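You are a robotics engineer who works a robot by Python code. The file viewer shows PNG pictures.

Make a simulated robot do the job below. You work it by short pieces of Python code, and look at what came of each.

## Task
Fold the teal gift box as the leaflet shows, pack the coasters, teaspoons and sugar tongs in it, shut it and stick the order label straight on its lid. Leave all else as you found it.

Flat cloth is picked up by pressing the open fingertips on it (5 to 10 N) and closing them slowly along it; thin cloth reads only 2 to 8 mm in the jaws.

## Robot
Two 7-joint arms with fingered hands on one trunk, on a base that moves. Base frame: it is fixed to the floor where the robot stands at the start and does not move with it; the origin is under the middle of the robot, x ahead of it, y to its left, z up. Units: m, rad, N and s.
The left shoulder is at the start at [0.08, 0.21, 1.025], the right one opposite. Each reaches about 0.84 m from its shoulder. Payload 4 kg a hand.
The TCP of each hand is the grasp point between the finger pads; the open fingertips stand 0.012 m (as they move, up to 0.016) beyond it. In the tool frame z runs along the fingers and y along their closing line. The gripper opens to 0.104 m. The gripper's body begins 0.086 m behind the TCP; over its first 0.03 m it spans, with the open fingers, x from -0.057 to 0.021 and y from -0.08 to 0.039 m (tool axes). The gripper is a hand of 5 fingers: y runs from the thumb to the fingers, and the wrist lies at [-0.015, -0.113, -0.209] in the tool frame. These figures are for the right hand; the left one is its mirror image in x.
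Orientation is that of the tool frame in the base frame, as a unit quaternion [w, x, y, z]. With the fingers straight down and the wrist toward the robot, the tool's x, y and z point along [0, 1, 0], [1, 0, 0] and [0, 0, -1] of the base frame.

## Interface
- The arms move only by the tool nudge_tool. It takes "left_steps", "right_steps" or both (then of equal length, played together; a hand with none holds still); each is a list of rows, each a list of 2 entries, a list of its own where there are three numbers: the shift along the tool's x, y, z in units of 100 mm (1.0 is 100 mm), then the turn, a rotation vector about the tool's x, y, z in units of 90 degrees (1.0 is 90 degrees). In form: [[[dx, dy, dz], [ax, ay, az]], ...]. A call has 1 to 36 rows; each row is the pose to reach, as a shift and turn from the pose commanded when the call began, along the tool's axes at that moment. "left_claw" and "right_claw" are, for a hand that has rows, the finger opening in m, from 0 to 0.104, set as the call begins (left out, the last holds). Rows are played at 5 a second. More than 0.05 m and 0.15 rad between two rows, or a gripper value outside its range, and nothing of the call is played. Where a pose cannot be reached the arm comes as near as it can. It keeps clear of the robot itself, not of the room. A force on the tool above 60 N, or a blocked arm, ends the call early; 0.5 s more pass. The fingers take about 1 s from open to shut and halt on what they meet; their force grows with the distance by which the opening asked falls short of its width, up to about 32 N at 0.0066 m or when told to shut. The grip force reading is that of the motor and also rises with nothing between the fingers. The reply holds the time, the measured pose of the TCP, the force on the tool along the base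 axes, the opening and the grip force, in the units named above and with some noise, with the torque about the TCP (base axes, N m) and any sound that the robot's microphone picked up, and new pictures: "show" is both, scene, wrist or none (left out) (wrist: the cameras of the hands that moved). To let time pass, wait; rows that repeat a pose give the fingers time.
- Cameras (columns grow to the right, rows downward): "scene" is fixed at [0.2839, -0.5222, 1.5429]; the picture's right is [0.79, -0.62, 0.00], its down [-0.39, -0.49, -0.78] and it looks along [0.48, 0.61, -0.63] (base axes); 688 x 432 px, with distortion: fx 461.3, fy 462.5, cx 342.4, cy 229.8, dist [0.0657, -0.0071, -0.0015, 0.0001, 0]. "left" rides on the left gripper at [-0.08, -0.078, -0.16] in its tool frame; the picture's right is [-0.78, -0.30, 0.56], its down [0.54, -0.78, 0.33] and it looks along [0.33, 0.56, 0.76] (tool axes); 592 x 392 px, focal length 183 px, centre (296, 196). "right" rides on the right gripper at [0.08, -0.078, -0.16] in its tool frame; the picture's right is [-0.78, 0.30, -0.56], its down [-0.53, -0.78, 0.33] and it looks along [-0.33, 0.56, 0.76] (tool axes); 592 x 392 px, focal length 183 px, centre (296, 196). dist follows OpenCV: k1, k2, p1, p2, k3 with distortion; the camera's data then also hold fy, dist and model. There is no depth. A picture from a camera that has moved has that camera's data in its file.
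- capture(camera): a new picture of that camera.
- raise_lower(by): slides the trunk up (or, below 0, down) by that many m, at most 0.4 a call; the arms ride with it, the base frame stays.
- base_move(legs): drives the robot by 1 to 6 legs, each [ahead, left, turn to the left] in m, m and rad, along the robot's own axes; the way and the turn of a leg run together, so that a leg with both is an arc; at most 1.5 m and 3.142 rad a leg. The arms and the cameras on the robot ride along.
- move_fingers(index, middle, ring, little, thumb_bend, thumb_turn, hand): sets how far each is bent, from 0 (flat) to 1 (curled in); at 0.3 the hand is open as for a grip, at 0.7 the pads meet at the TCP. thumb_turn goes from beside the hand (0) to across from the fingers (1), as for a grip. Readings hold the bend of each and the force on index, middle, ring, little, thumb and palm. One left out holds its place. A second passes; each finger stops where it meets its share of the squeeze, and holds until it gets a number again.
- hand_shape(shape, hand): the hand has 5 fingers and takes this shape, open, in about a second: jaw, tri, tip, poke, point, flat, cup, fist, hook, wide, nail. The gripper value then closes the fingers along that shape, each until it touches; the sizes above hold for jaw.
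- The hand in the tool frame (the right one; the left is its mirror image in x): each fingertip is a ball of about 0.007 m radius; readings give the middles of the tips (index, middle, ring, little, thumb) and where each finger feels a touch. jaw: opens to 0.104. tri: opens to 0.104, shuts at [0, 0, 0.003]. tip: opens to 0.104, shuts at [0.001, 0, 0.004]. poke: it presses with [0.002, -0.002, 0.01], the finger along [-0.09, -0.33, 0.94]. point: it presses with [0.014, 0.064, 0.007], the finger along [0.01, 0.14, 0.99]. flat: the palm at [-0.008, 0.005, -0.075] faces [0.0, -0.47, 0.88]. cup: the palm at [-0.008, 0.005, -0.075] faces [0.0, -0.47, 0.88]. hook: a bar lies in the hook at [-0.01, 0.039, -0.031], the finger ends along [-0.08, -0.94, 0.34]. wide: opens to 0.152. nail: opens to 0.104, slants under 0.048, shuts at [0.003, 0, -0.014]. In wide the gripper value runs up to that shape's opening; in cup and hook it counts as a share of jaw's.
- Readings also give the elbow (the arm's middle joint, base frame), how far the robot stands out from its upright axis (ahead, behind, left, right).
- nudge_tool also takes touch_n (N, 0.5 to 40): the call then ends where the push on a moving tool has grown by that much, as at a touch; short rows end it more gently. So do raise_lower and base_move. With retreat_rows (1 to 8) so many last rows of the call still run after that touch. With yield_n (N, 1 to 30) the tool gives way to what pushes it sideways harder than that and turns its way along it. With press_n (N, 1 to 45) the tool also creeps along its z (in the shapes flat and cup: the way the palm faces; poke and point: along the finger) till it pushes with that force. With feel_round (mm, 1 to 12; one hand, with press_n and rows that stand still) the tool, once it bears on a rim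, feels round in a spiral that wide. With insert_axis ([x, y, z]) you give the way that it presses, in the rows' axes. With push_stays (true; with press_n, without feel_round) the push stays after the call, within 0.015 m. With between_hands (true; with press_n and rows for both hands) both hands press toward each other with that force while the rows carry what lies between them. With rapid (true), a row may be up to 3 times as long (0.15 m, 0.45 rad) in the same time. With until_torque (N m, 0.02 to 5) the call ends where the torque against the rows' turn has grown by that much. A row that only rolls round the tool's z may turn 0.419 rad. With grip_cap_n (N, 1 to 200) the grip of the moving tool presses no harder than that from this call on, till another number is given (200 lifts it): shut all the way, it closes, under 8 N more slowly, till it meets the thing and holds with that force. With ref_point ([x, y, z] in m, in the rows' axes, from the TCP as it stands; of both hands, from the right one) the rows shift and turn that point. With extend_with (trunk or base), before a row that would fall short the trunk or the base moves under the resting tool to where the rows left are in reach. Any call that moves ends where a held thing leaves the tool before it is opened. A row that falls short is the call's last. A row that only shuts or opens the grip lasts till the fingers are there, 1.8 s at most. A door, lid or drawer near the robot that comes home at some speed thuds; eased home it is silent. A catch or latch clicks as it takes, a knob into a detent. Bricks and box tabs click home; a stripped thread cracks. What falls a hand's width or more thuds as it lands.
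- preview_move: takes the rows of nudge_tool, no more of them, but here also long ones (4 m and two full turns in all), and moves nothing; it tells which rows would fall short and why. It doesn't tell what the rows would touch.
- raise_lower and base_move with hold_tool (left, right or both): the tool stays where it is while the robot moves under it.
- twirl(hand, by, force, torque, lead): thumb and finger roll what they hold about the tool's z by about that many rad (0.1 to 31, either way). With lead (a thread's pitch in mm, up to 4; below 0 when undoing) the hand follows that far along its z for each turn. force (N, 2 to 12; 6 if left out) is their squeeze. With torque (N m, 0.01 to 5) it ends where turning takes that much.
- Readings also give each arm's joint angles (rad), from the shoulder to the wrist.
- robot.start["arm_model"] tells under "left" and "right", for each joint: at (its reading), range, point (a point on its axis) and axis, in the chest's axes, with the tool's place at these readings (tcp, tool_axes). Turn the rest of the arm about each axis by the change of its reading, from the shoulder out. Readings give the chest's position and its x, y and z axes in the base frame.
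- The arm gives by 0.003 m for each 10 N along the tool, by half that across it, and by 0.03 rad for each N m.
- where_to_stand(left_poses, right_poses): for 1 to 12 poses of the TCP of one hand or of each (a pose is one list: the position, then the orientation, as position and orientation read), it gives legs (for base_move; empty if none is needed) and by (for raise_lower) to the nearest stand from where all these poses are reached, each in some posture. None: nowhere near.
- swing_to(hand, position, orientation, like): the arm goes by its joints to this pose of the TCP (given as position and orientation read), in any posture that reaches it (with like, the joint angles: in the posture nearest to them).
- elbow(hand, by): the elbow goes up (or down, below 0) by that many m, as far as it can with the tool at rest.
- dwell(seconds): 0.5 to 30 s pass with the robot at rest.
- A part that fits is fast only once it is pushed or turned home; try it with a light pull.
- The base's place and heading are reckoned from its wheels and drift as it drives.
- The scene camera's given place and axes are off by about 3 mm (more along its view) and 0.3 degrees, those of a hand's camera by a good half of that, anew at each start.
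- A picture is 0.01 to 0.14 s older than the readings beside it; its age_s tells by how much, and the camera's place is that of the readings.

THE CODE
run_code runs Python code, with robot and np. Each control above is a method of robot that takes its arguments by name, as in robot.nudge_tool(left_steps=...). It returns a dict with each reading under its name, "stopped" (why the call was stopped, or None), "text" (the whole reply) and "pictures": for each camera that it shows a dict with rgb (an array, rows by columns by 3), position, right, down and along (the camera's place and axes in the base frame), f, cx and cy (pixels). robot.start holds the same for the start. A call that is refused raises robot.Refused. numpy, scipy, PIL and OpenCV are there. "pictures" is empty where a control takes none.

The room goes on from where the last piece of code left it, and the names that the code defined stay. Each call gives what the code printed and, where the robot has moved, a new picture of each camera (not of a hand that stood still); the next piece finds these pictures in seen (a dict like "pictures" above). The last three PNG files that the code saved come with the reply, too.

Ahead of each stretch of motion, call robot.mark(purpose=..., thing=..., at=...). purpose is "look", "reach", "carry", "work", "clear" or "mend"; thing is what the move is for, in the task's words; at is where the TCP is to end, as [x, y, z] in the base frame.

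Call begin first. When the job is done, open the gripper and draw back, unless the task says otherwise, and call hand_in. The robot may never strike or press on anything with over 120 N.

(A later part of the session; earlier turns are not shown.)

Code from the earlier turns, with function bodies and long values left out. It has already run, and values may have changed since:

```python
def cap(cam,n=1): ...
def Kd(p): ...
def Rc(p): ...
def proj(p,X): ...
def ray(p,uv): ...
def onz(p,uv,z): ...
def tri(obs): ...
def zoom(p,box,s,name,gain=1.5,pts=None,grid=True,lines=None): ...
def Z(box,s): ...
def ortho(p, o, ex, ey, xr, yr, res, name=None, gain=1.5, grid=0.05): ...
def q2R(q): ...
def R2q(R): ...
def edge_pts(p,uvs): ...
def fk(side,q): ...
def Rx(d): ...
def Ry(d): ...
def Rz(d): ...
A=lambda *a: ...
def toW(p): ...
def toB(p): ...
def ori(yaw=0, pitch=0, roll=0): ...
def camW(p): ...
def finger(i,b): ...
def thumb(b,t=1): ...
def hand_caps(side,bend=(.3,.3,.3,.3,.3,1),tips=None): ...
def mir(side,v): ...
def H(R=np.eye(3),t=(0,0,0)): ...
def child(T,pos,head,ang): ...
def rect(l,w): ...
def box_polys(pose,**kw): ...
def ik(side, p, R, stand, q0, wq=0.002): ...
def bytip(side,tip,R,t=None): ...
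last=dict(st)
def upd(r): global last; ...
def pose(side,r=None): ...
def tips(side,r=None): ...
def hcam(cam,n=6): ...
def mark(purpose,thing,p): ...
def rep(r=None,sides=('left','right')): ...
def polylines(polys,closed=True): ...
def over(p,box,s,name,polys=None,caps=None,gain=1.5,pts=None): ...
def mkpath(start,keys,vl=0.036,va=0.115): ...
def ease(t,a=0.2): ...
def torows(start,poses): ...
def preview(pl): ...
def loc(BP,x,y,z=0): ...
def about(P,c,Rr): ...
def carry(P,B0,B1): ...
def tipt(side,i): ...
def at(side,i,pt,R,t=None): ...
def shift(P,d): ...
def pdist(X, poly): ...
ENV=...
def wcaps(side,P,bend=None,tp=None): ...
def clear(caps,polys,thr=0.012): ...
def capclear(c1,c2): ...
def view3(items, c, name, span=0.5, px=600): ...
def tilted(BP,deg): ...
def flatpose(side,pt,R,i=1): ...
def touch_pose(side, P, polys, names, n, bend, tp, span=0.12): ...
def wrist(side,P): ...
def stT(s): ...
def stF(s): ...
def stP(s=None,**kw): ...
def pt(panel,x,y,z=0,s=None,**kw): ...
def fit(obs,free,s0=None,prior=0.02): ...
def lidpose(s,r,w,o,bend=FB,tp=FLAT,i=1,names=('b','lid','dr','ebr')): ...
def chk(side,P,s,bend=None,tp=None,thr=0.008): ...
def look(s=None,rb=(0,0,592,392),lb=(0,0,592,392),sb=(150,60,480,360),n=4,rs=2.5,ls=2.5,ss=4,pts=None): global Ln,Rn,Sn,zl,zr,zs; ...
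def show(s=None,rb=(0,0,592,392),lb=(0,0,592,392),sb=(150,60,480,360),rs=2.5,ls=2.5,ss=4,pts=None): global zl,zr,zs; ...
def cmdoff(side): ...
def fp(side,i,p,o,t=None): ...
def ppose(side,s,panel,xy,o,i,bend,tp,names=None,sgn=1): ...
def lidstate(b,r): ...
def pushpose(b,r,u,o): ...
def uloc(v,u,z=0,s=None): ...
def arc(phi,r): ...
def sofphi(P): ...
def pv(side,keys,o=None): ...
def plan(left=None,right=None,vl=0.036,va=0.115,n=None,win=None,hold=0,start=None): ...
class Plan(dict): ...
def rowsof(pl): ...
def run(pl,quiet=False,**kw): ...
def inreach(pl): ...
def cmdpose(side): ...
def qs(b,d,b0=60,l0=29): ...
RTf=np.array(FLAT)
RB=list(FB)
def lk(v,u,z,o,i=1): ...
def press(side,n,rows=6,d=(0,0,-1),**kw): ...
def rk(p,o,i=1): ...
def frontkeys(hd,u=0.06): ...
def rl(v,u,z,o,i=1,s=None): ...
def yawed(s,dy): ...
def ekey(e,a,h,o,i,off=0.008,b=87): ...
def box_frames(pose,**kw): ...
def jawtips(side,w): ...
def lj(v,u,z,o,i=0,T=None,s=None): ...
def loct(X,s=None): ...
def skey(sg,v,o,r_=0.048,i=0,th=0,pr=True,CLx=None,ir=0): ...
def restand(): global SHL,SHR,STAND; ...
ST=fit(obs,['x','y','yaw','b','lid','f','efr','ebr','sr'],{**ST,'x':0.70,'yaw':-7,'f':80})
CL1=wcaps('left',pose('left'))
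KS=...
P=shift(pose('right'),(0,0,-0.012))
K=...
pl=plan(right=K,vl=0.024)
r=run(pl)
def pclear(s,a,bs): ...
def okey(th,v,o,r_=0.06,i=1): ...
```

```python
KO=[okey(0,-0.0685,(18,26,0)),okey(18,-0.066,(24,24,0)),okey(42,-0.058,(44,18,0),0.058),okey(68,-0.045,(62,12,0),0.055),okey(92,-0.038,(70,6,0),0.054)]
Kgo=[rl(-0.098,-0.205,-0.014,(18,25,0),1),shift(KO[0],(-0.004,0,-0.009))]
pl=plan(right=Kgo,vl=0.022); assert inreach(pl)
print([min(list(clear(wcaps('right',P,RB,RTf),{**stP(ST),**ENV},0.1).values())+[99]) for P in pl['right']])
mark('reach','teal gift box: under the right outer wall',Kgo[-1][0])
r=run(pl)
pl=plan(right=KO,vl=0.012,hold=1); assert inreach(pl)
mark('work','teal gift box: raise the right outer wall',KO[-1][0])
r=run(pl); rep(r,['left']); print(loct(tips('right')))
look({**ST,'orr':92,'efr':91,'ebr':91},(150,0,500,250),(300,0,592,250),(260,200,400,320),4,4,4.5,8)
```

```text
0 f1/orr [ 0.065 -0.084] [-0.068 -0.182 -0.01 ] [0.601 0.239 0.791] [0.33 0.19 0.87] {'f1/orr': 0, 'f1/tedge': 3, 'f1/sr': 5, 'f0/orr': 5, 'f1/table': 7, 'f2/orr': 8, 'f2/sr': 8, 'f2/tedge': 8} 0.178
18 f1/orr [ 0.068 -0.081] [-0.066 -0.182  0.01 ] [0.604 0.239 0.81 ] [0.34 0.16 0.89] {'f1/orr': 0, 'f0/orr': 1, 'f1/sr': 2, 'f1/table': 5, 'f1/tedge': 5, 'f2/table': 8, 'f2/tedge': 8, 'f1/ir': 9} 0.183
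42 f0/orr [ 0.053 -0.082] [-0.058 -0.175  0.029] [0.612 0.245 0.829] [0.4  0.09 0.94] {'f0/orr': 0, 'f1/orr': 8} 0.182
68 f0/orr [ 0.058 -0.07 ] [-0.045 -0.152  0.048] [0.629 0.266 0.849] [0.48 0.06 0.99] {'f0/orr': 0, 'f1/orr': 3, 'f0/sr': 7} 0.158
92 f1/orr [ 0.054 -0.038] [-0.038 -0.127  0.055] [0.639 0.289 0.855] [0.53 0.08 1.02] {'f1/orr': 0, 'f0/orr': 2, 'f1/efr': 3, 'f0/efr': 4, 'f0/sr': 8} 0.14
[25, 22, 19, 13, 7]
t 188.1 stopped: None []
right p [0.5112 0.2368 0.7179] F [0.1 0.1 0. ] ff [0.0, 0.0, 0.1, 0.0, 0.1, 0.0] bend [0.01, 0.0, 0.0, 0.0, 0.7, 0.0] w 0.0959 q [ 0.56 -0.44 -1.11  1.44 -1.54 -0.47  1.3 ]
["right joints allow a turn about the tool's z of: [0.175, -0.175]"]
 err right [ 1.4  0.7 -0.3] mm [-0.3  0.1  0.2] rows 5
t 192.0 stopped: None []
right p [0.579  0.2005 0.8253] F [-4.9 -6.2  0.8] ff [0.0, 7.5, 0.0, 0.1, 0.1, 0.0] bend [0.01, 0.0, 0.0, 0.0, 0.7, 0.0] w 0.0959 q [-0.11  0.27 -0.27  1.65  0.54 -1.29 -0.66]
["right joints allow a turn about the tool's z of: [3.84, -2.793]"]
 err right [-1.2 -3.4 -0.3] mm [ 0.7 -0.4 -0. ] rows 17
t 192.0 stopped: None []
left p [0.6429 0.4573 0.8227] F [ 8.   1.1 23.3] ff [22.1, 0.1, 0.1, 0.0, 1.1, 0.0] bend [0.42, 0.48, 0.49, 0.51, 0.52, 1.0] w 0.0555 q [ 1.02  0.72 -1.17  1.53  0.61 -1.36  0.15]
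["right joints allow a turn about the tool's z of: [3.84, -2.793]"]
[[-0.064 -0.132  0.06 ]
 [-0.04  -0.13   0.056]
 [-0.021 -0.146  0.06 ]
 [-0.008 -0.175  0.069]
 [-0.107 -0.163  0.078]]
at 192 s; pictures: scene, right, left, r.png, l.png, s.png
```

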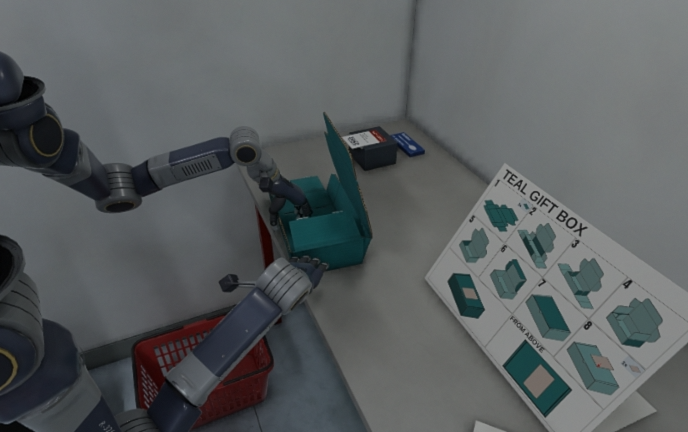

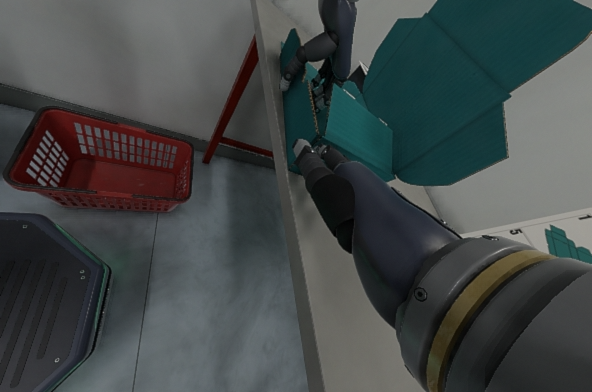

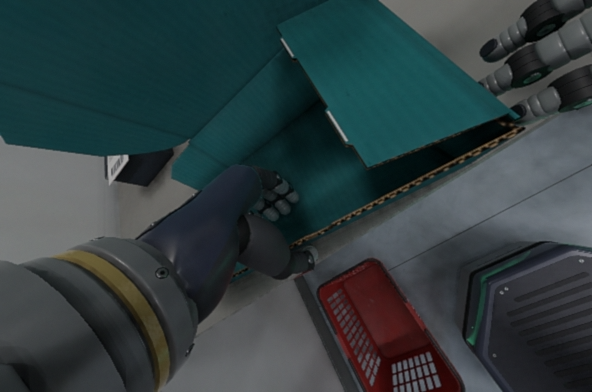

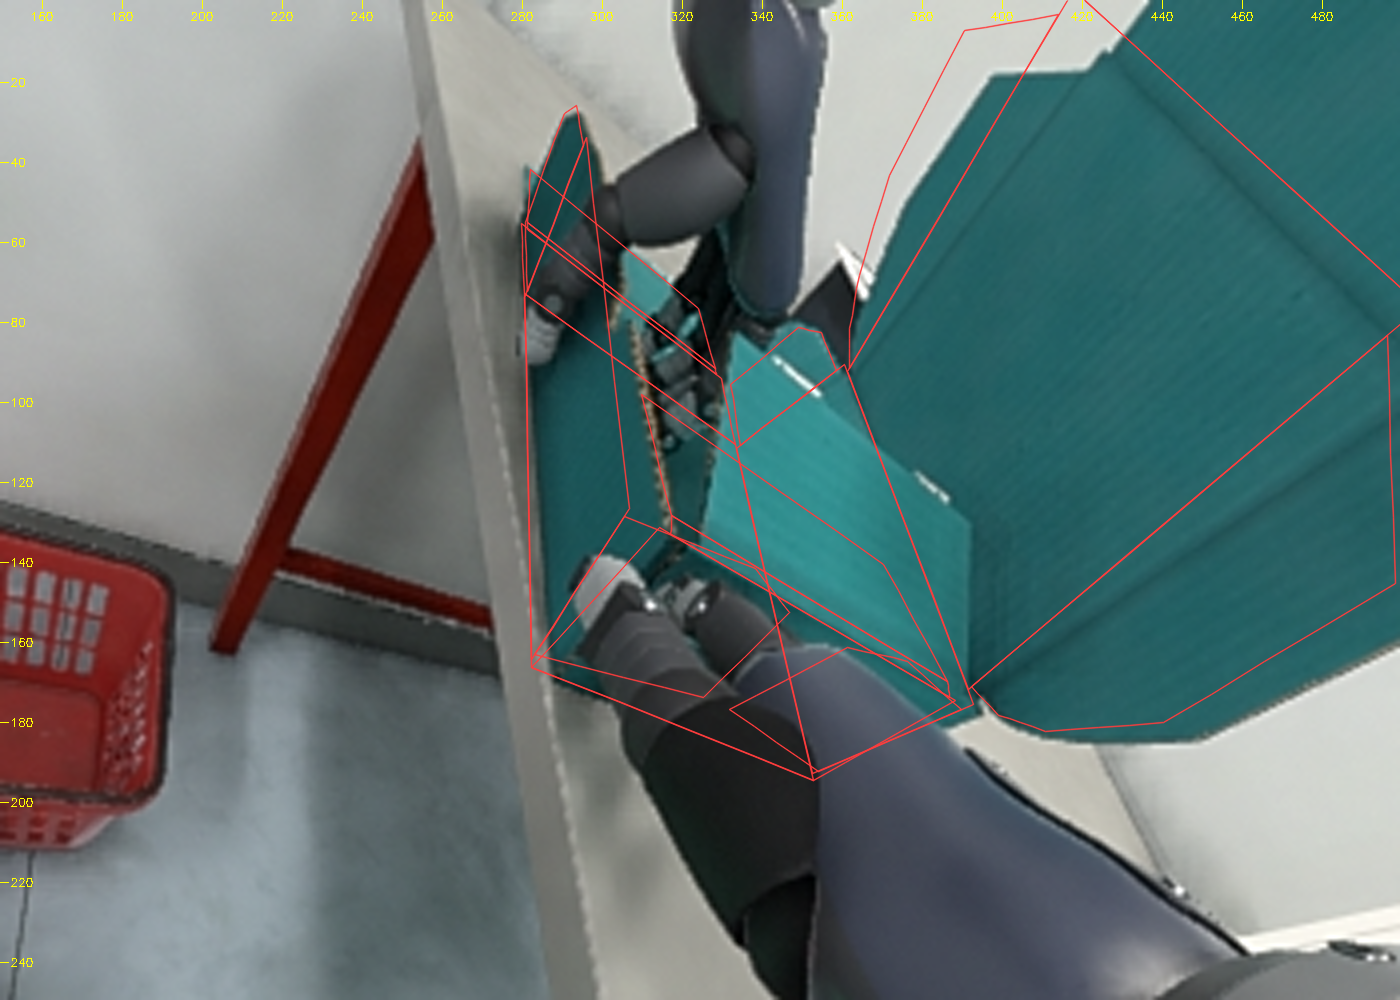

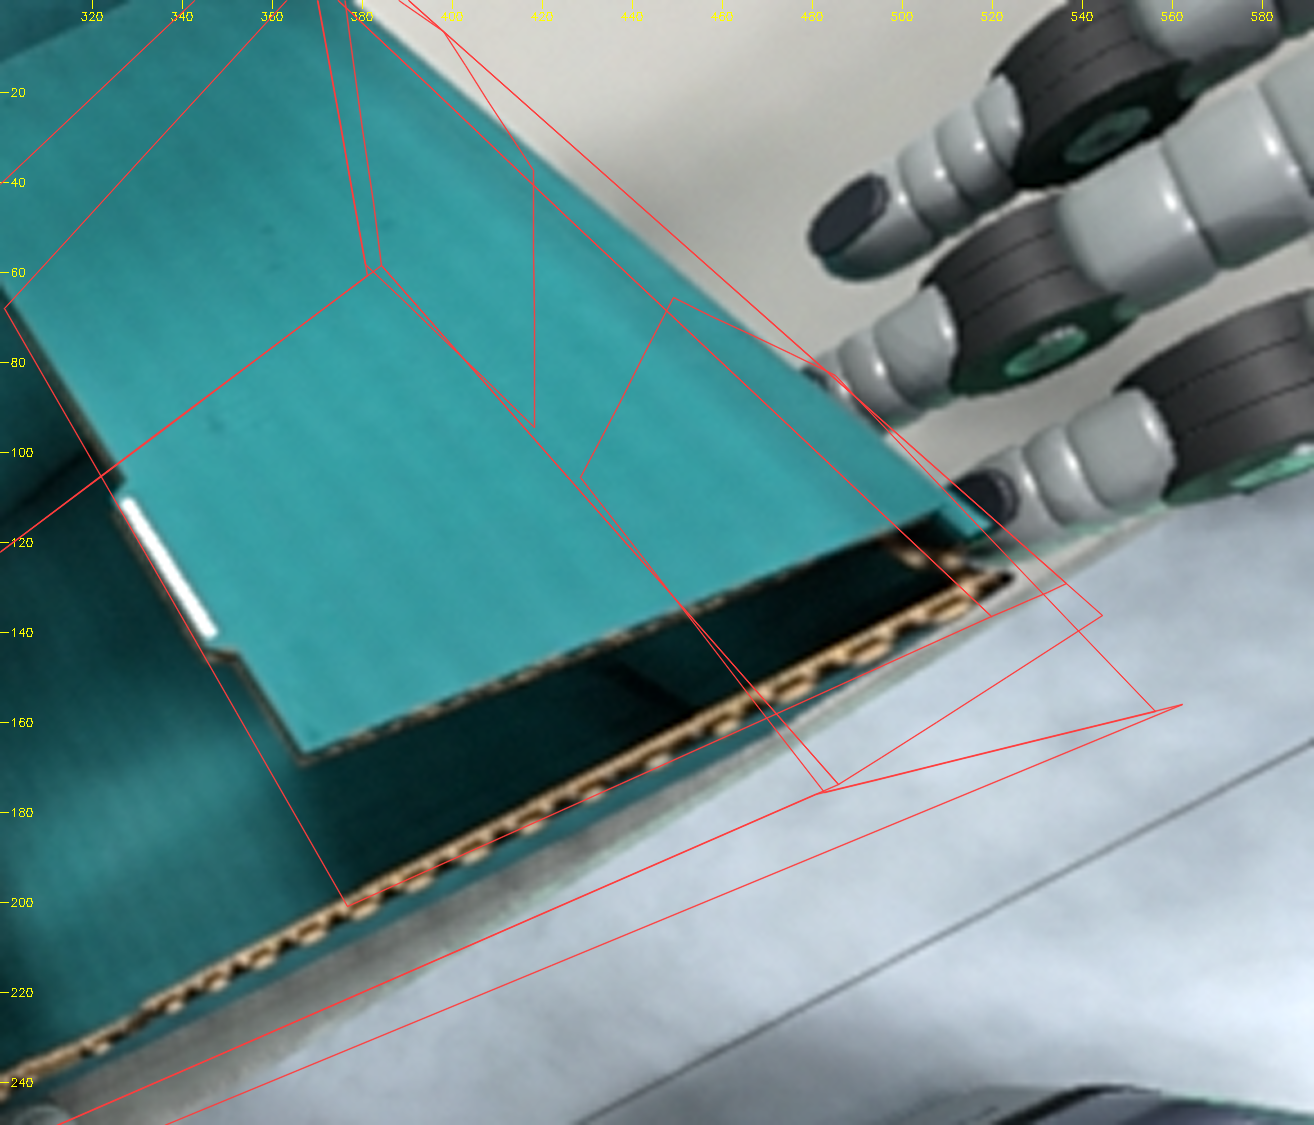

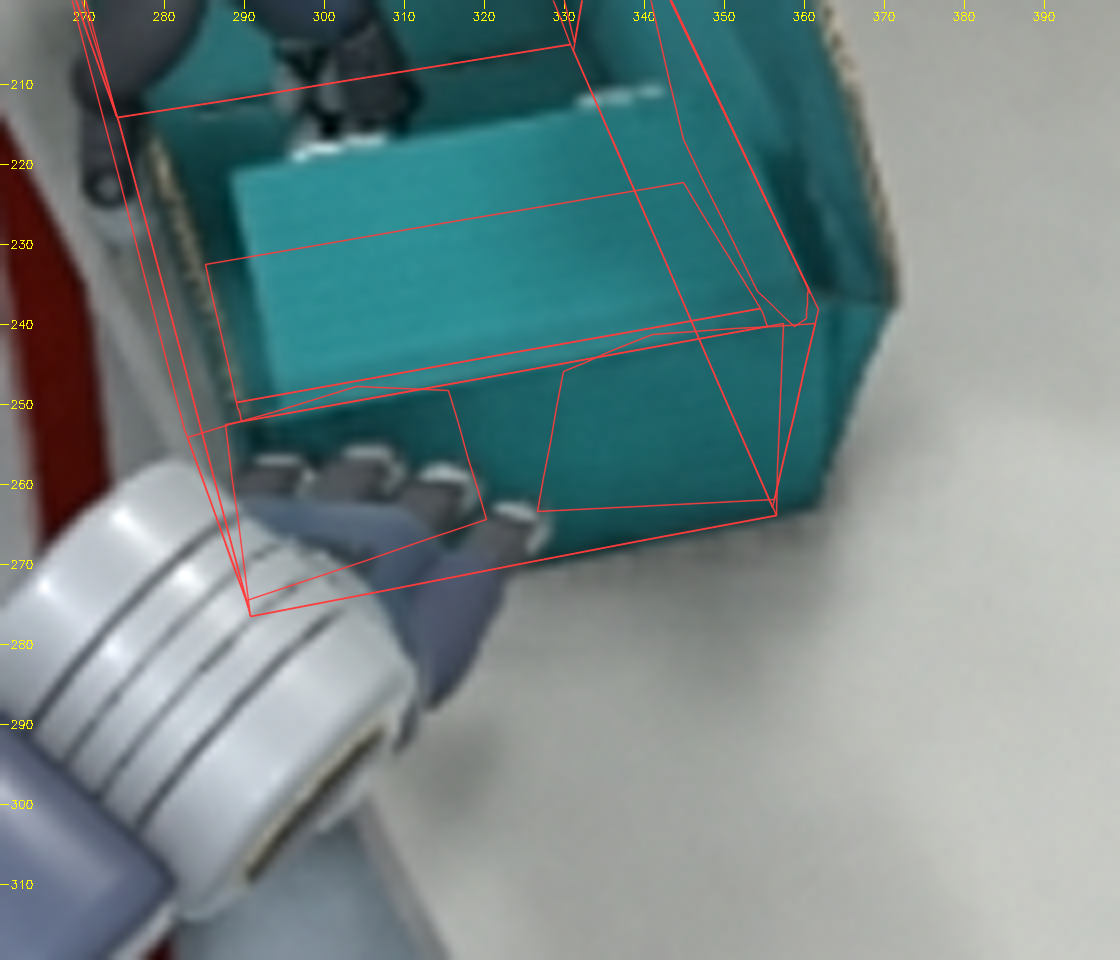

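```python
s={**ST,'orr':90,'sr':80,'ir':5,'x':ST['x']+0.008,'b':72,'efr':88,'ebr':85}
look(s,rb=(100,0,592,330),lb=(0,0,592,392),sb=(170,80,420,300),rs=3,ls=2.5,ss=5)
```

```text
at 192 s; pictures: r.png, l.png, s.png
```

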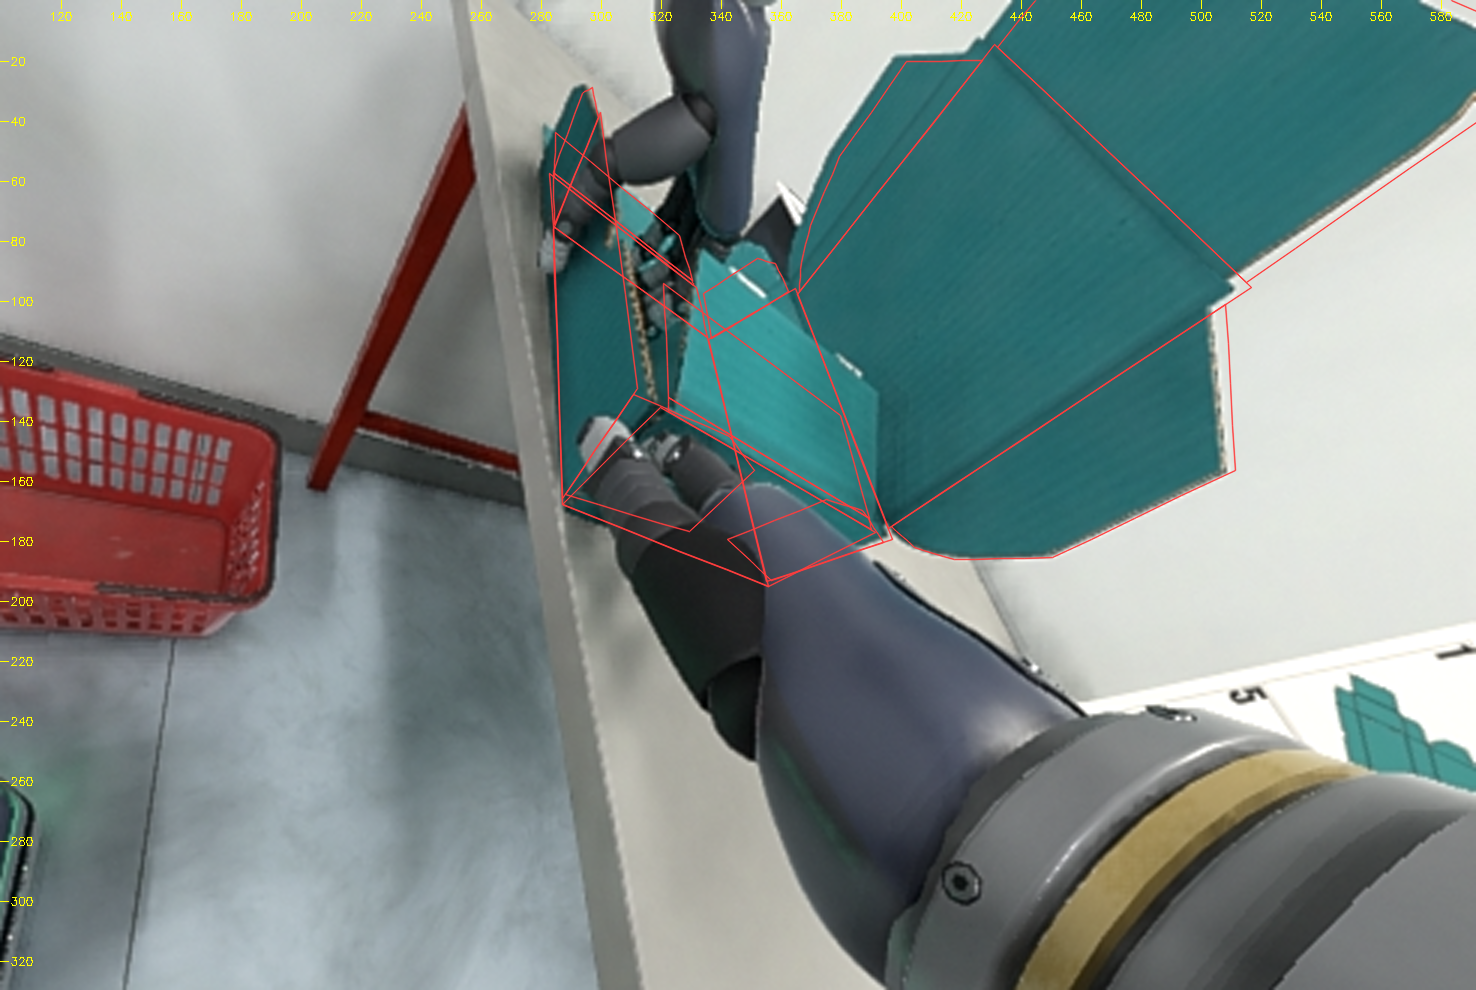

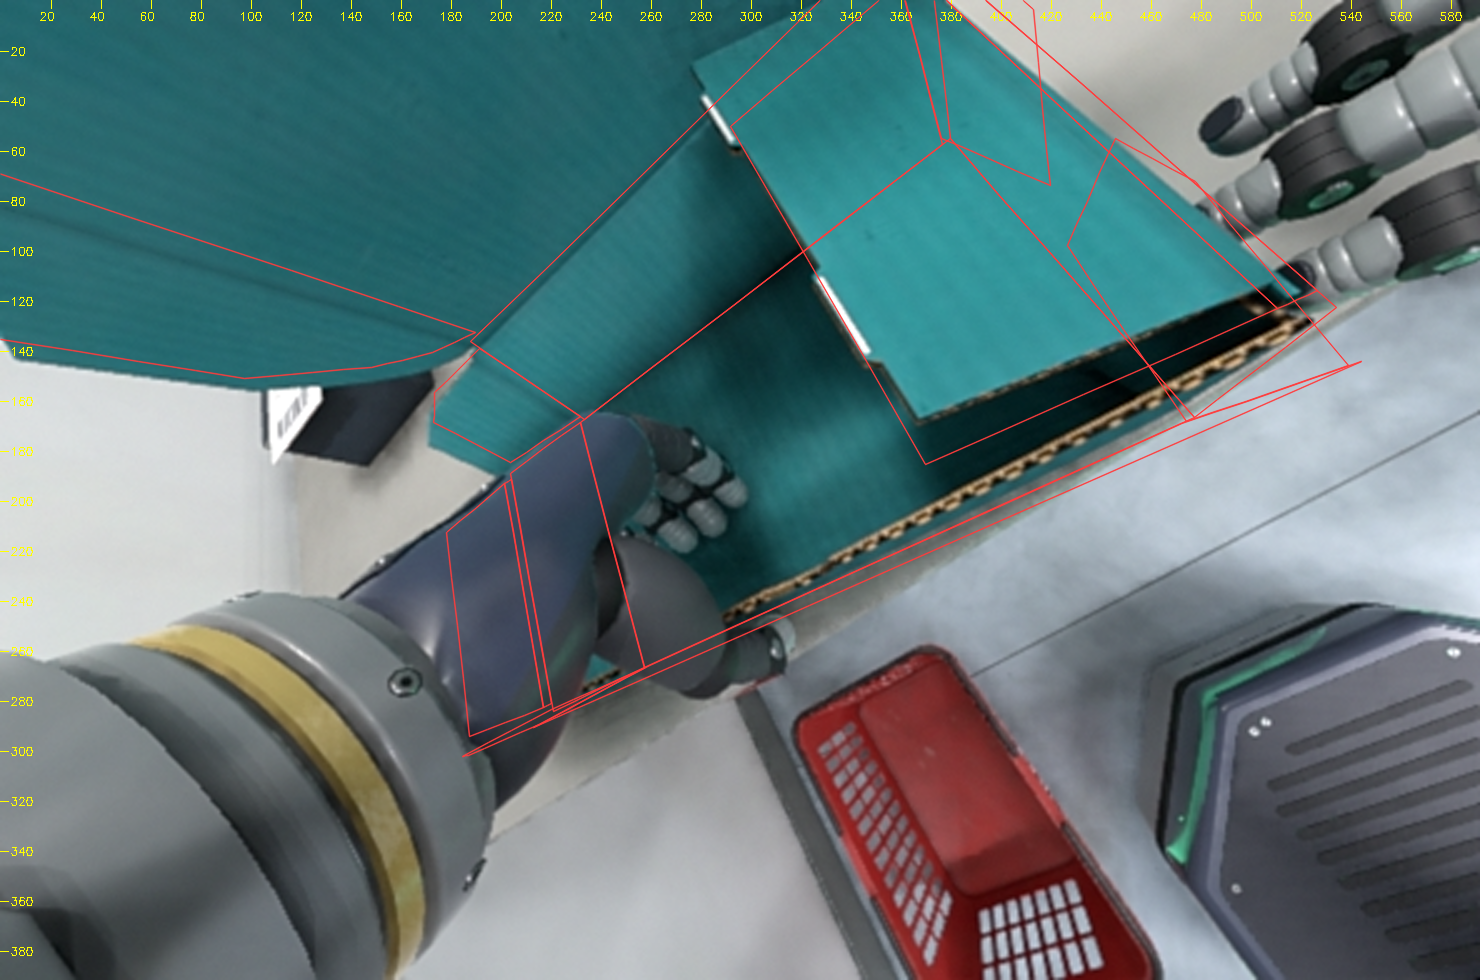

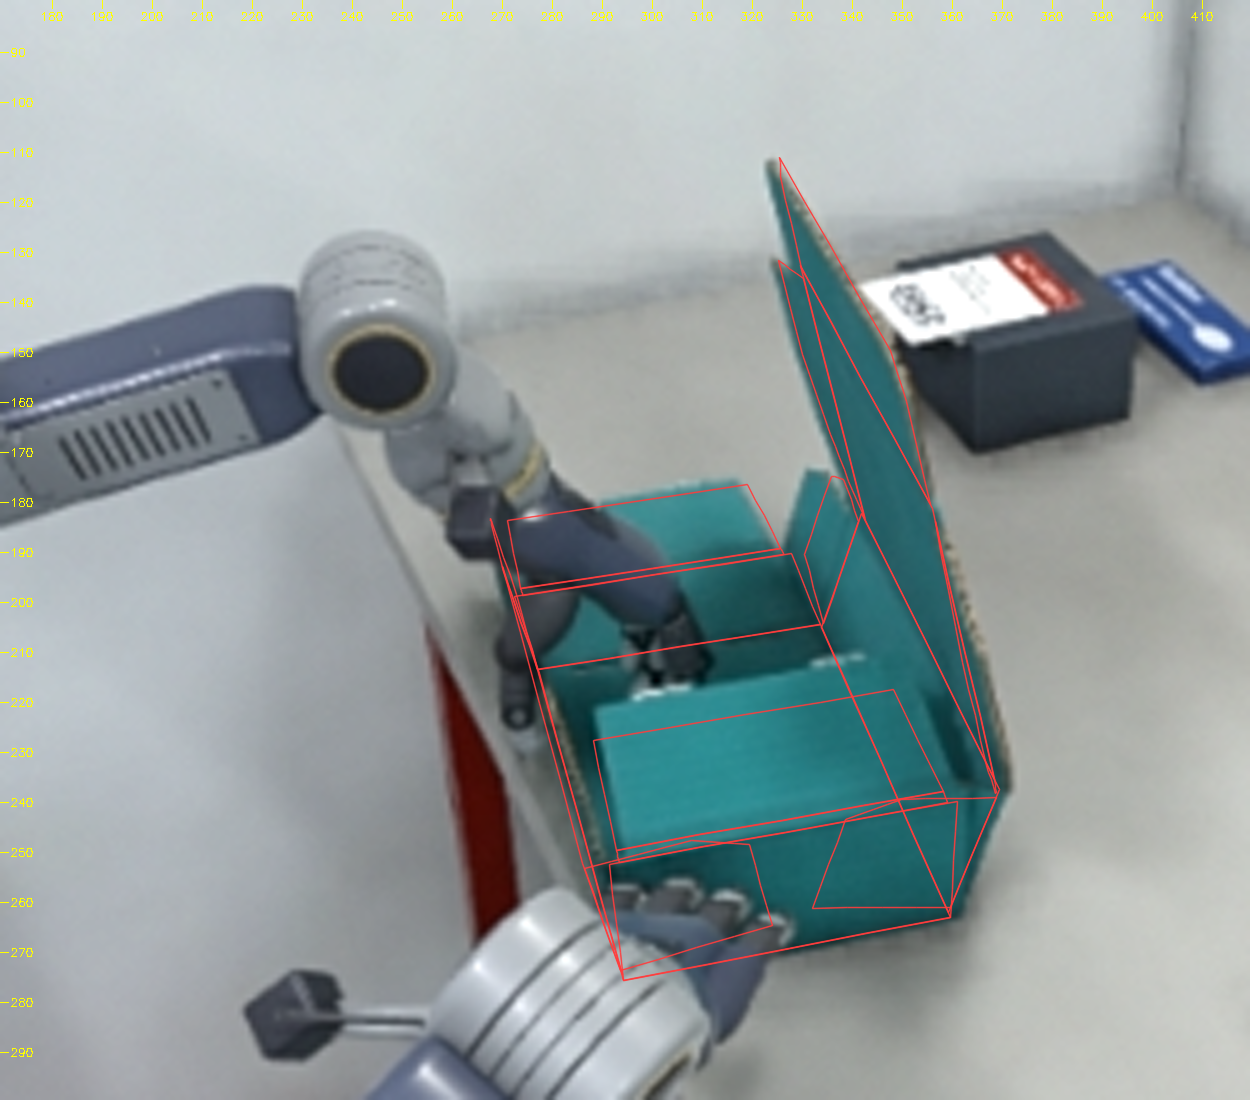

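```python
show(False,rb=(270,20,430,210),lb=(250,0,560,270),sb=(260,160,390,290),rs=7,ls=4.5,ss=9)
```

```text
at 192 s; pictures: r.png, l.png, s.png
```

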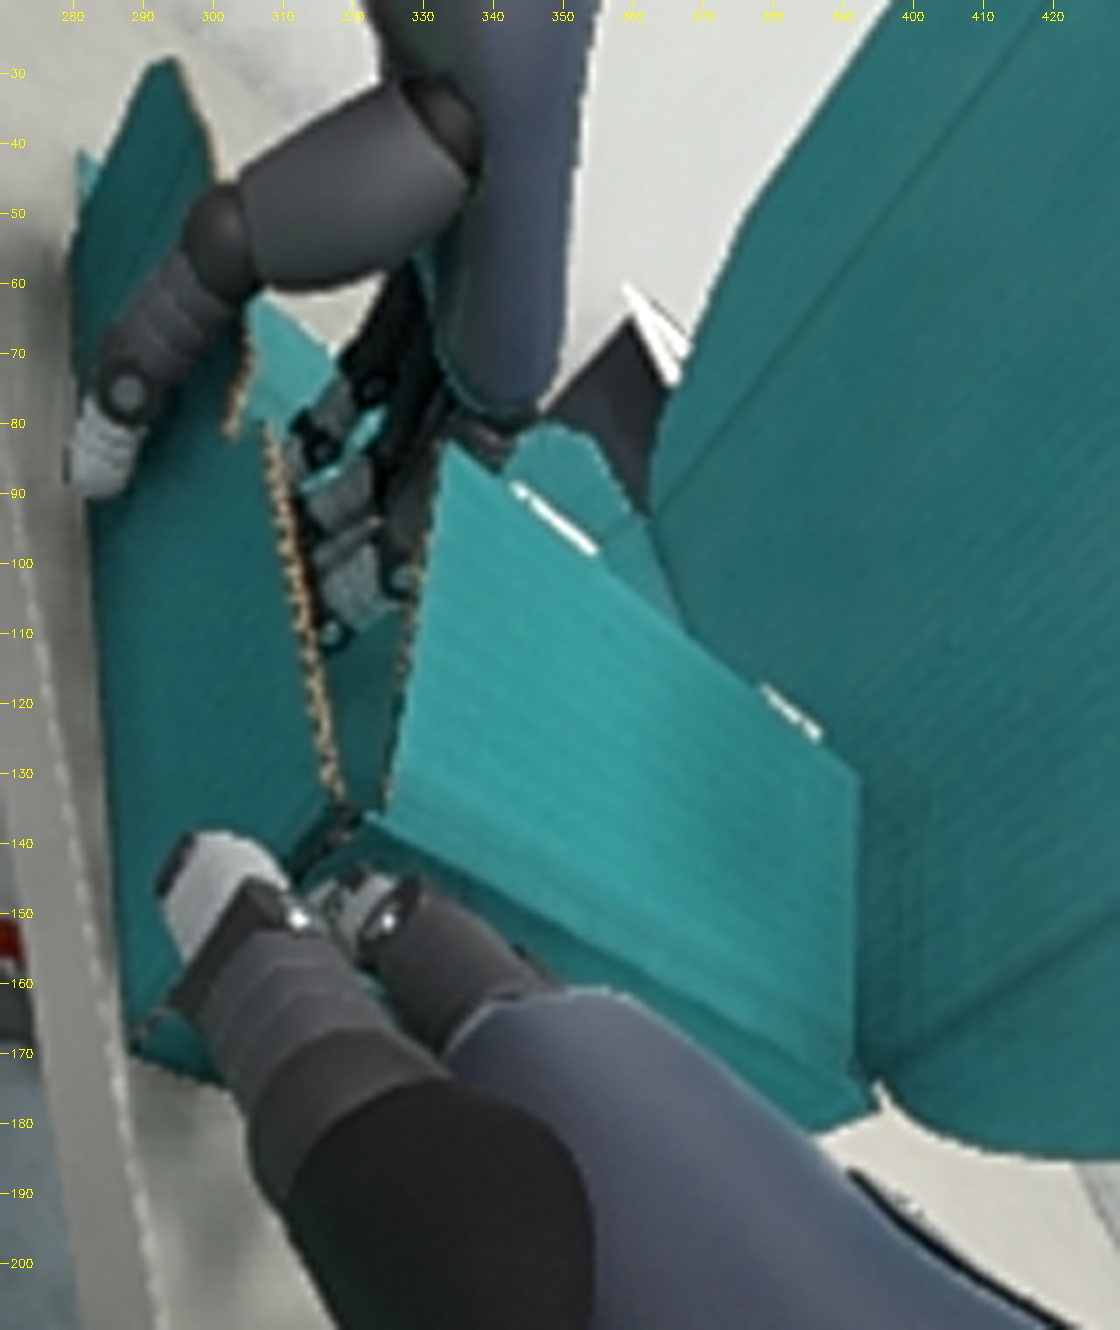

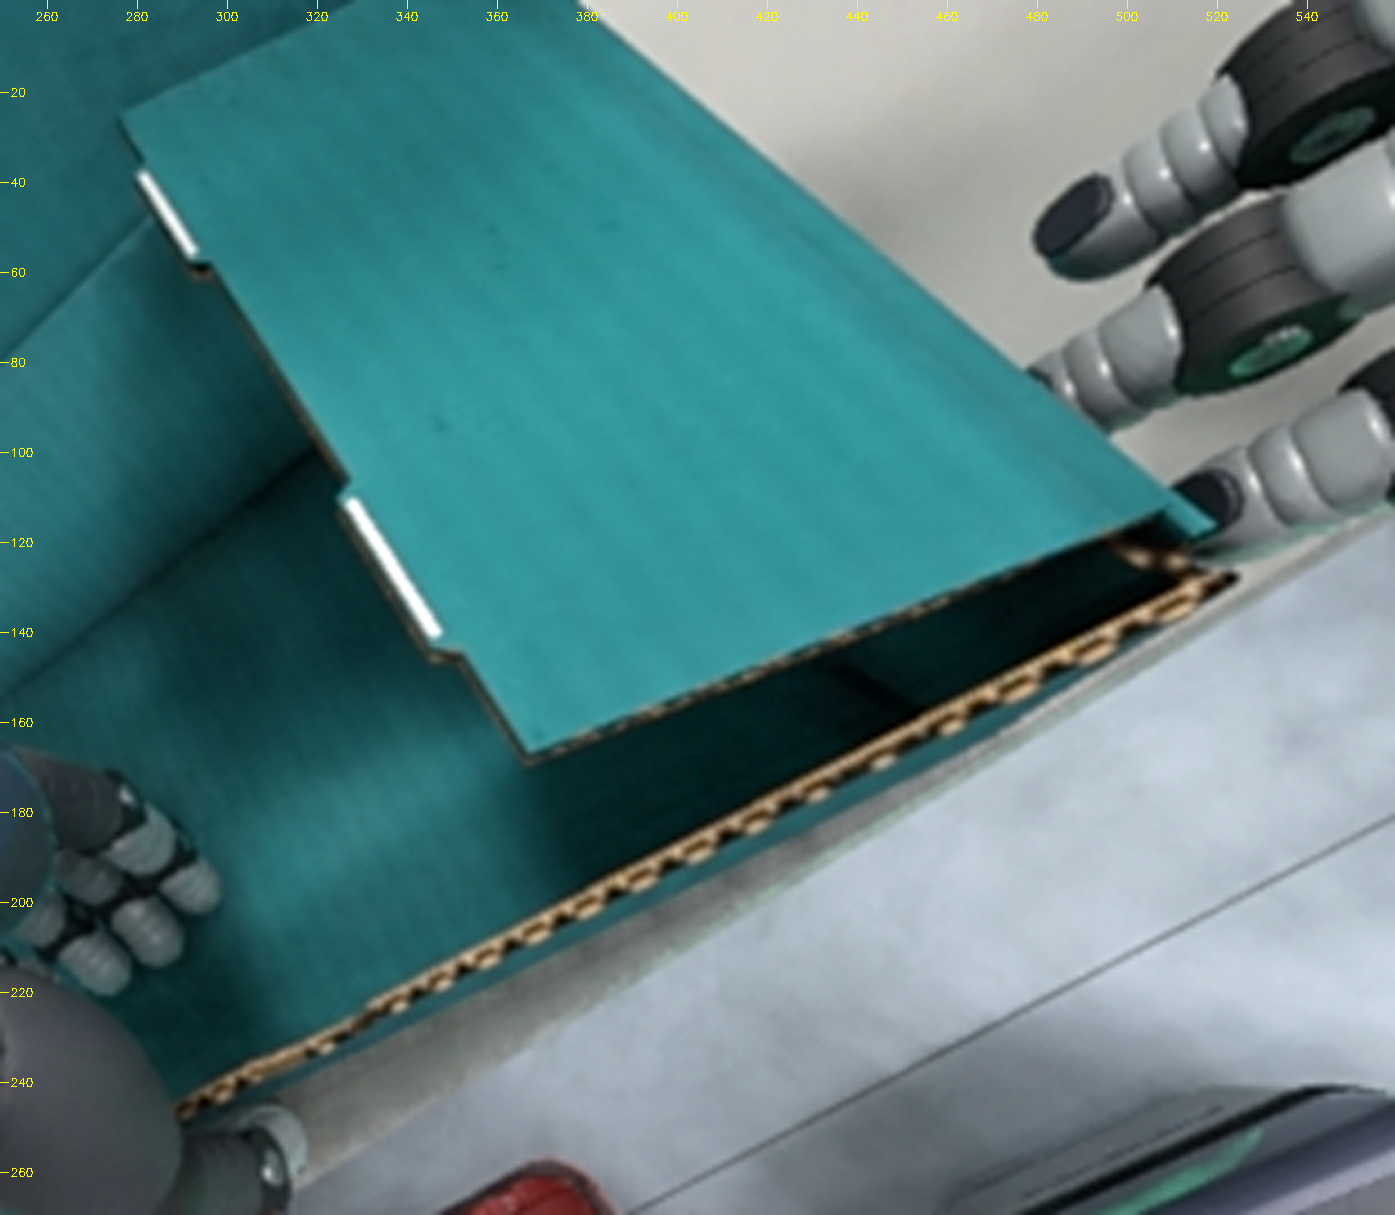

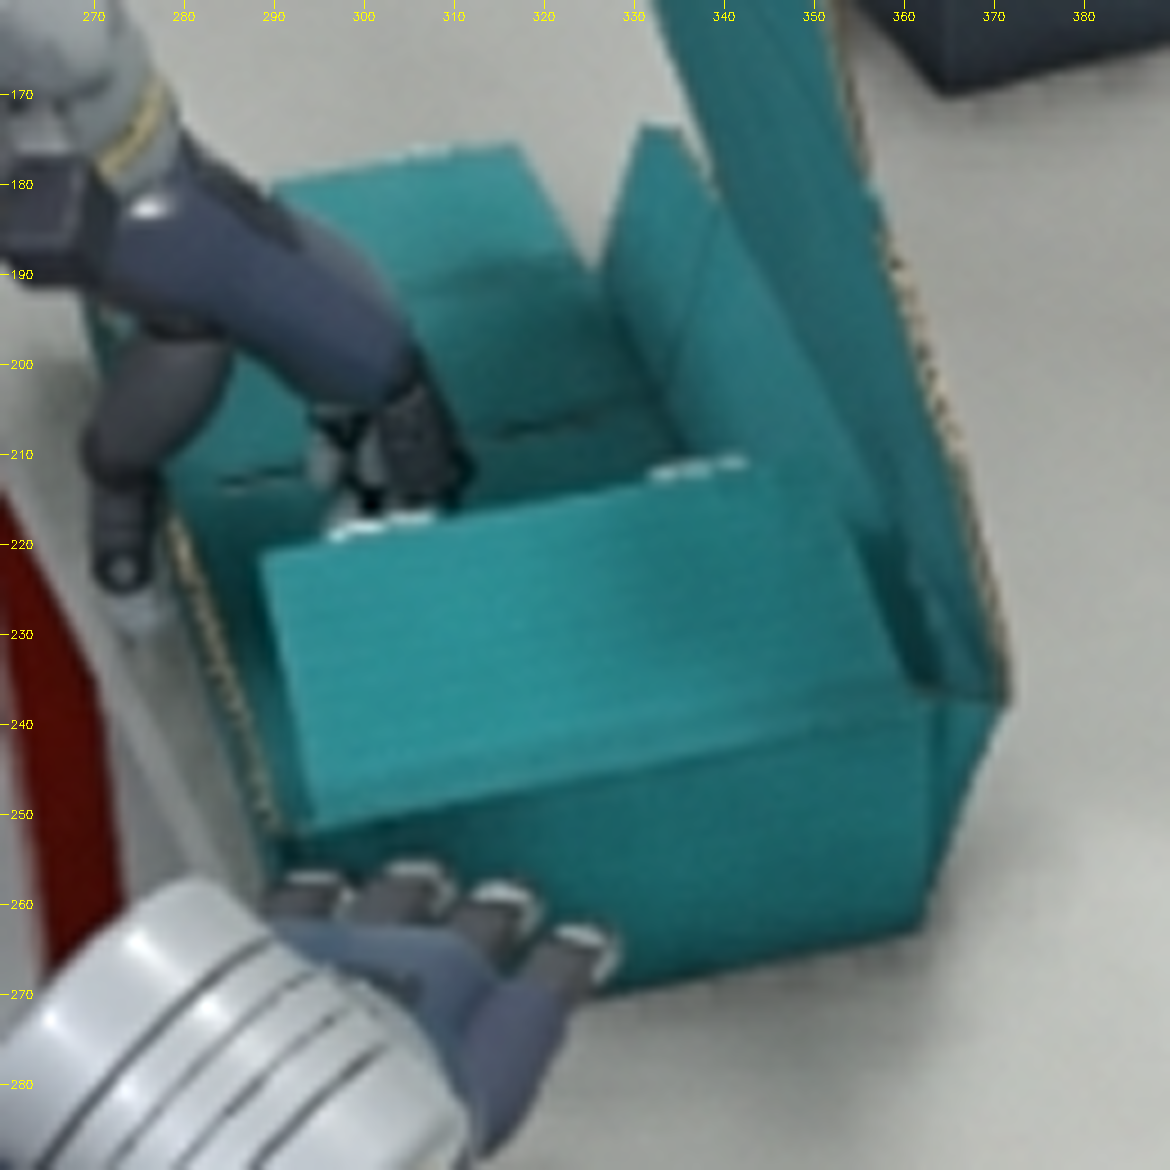

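```python
obs=[(Rn,'ir',(.071,-.072),(332.8,82)),(Rn,'ir',(.071,.072),(392.5,130.5)),(Rn,'orr',(.071,-.0795),(321.5,136)),(Rn,'orr',(.071,.0795),(395,178)),(Rn,'floor',(-.078,-.122),(288,169.5)),(Rn,'f',(.072,.1185),(318,134.5)),
(Rn,'dr',(.065,.125),(508.5,156)),(Rn,'lid',(.155,-.111),(512,95)),(Rn,'il',(.071,.072),(280.7,41)),
(Sn,'ir',(.071,-.072),(288.6,221)),(Sn,'orr',(.071,.0795),(363.3,238.5)),(Sn,'floor',(.078,-.122),(361.5,263)),(Sn,'b',(.074,-.1185),(371.5,238)),(Sn,'il',(.071,-.072),(317,175.5)),(Sn,'f',(.072,.1185),(290,252.5)),
(Ln,'ir',(.071,-.072),(366+4,167-3)),(Ln,'ir',(.071,.072),(276.5+4,26-3)),(Ln,'f',(.072,.1185),(520+4,128-3))]
s1=fit(obs,['x','y','yaw','b','lid','f','orr','sr','dr'],s)
show(s1,rb=(250,0,560,210),lb=(150,0,560,300),sb=(250,100,400,290),rs=4.5,ls=3.3,ss=6)
print({k:last[k] for k in last if 'finger' in k or 'bend' in k or 'touch' in k})
```

```text
{'x': 0.7052, 'y': 0.4111, 'yaw': -7.1, 'b': 70.6, 'lid': 33.7, 'f': 86.0, 'orr': 89.9, 'sr': 63.5, 'dr': 9.0}
res [2.4 0.9 1.  3.6 1.9 2.7 0.7 0.4 3.2 0.5 1.1 1.5 2.  0.7 2.1 2.1 1.8 0.7]
{'left_bend': [0.42, 0.48, 0.49, 0.51, 0.52, 1.0], 'left_finger forces': [22.1, 0.1, 0.1, 0.0, 1.1, 0.0], 'left_fingertips': [[-0.0048, 0.0439, 0.0038], [0.0113, 0.0365, 0.0045], [0.0266, 0.0337, -0.0005], [0.0438, 0.0352, -0.0125], [-0.0011, -0.0277, 0.0032]], 'left_touch': [[-0.009, 0.0469, 0.0103], None, None, None, [-0.0029, -0.0313, -0.0463]], 'right_bend': [0.01, 0.0, 0.0, 0.0, 0.7, 0.0], 'right_finger forces': [0.0, 7.5, 0.0, 0.1, 0.1, 0.0], 'right_fingertips': [[0.0122, 0.0967, -0.0237], [-0.0097, 0.1058, -0.0187], [-0.0328, 0.0982, -0.0237], [-0.0553, 0.0763, -0.0355], [0.0413, 0.0555, -0.0469]], 'right_touch': [None, [-0.0066, 0.1144, -0.0177], None, None, None]}
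at 192 s; pictures: r.png, l.png, s.png
```

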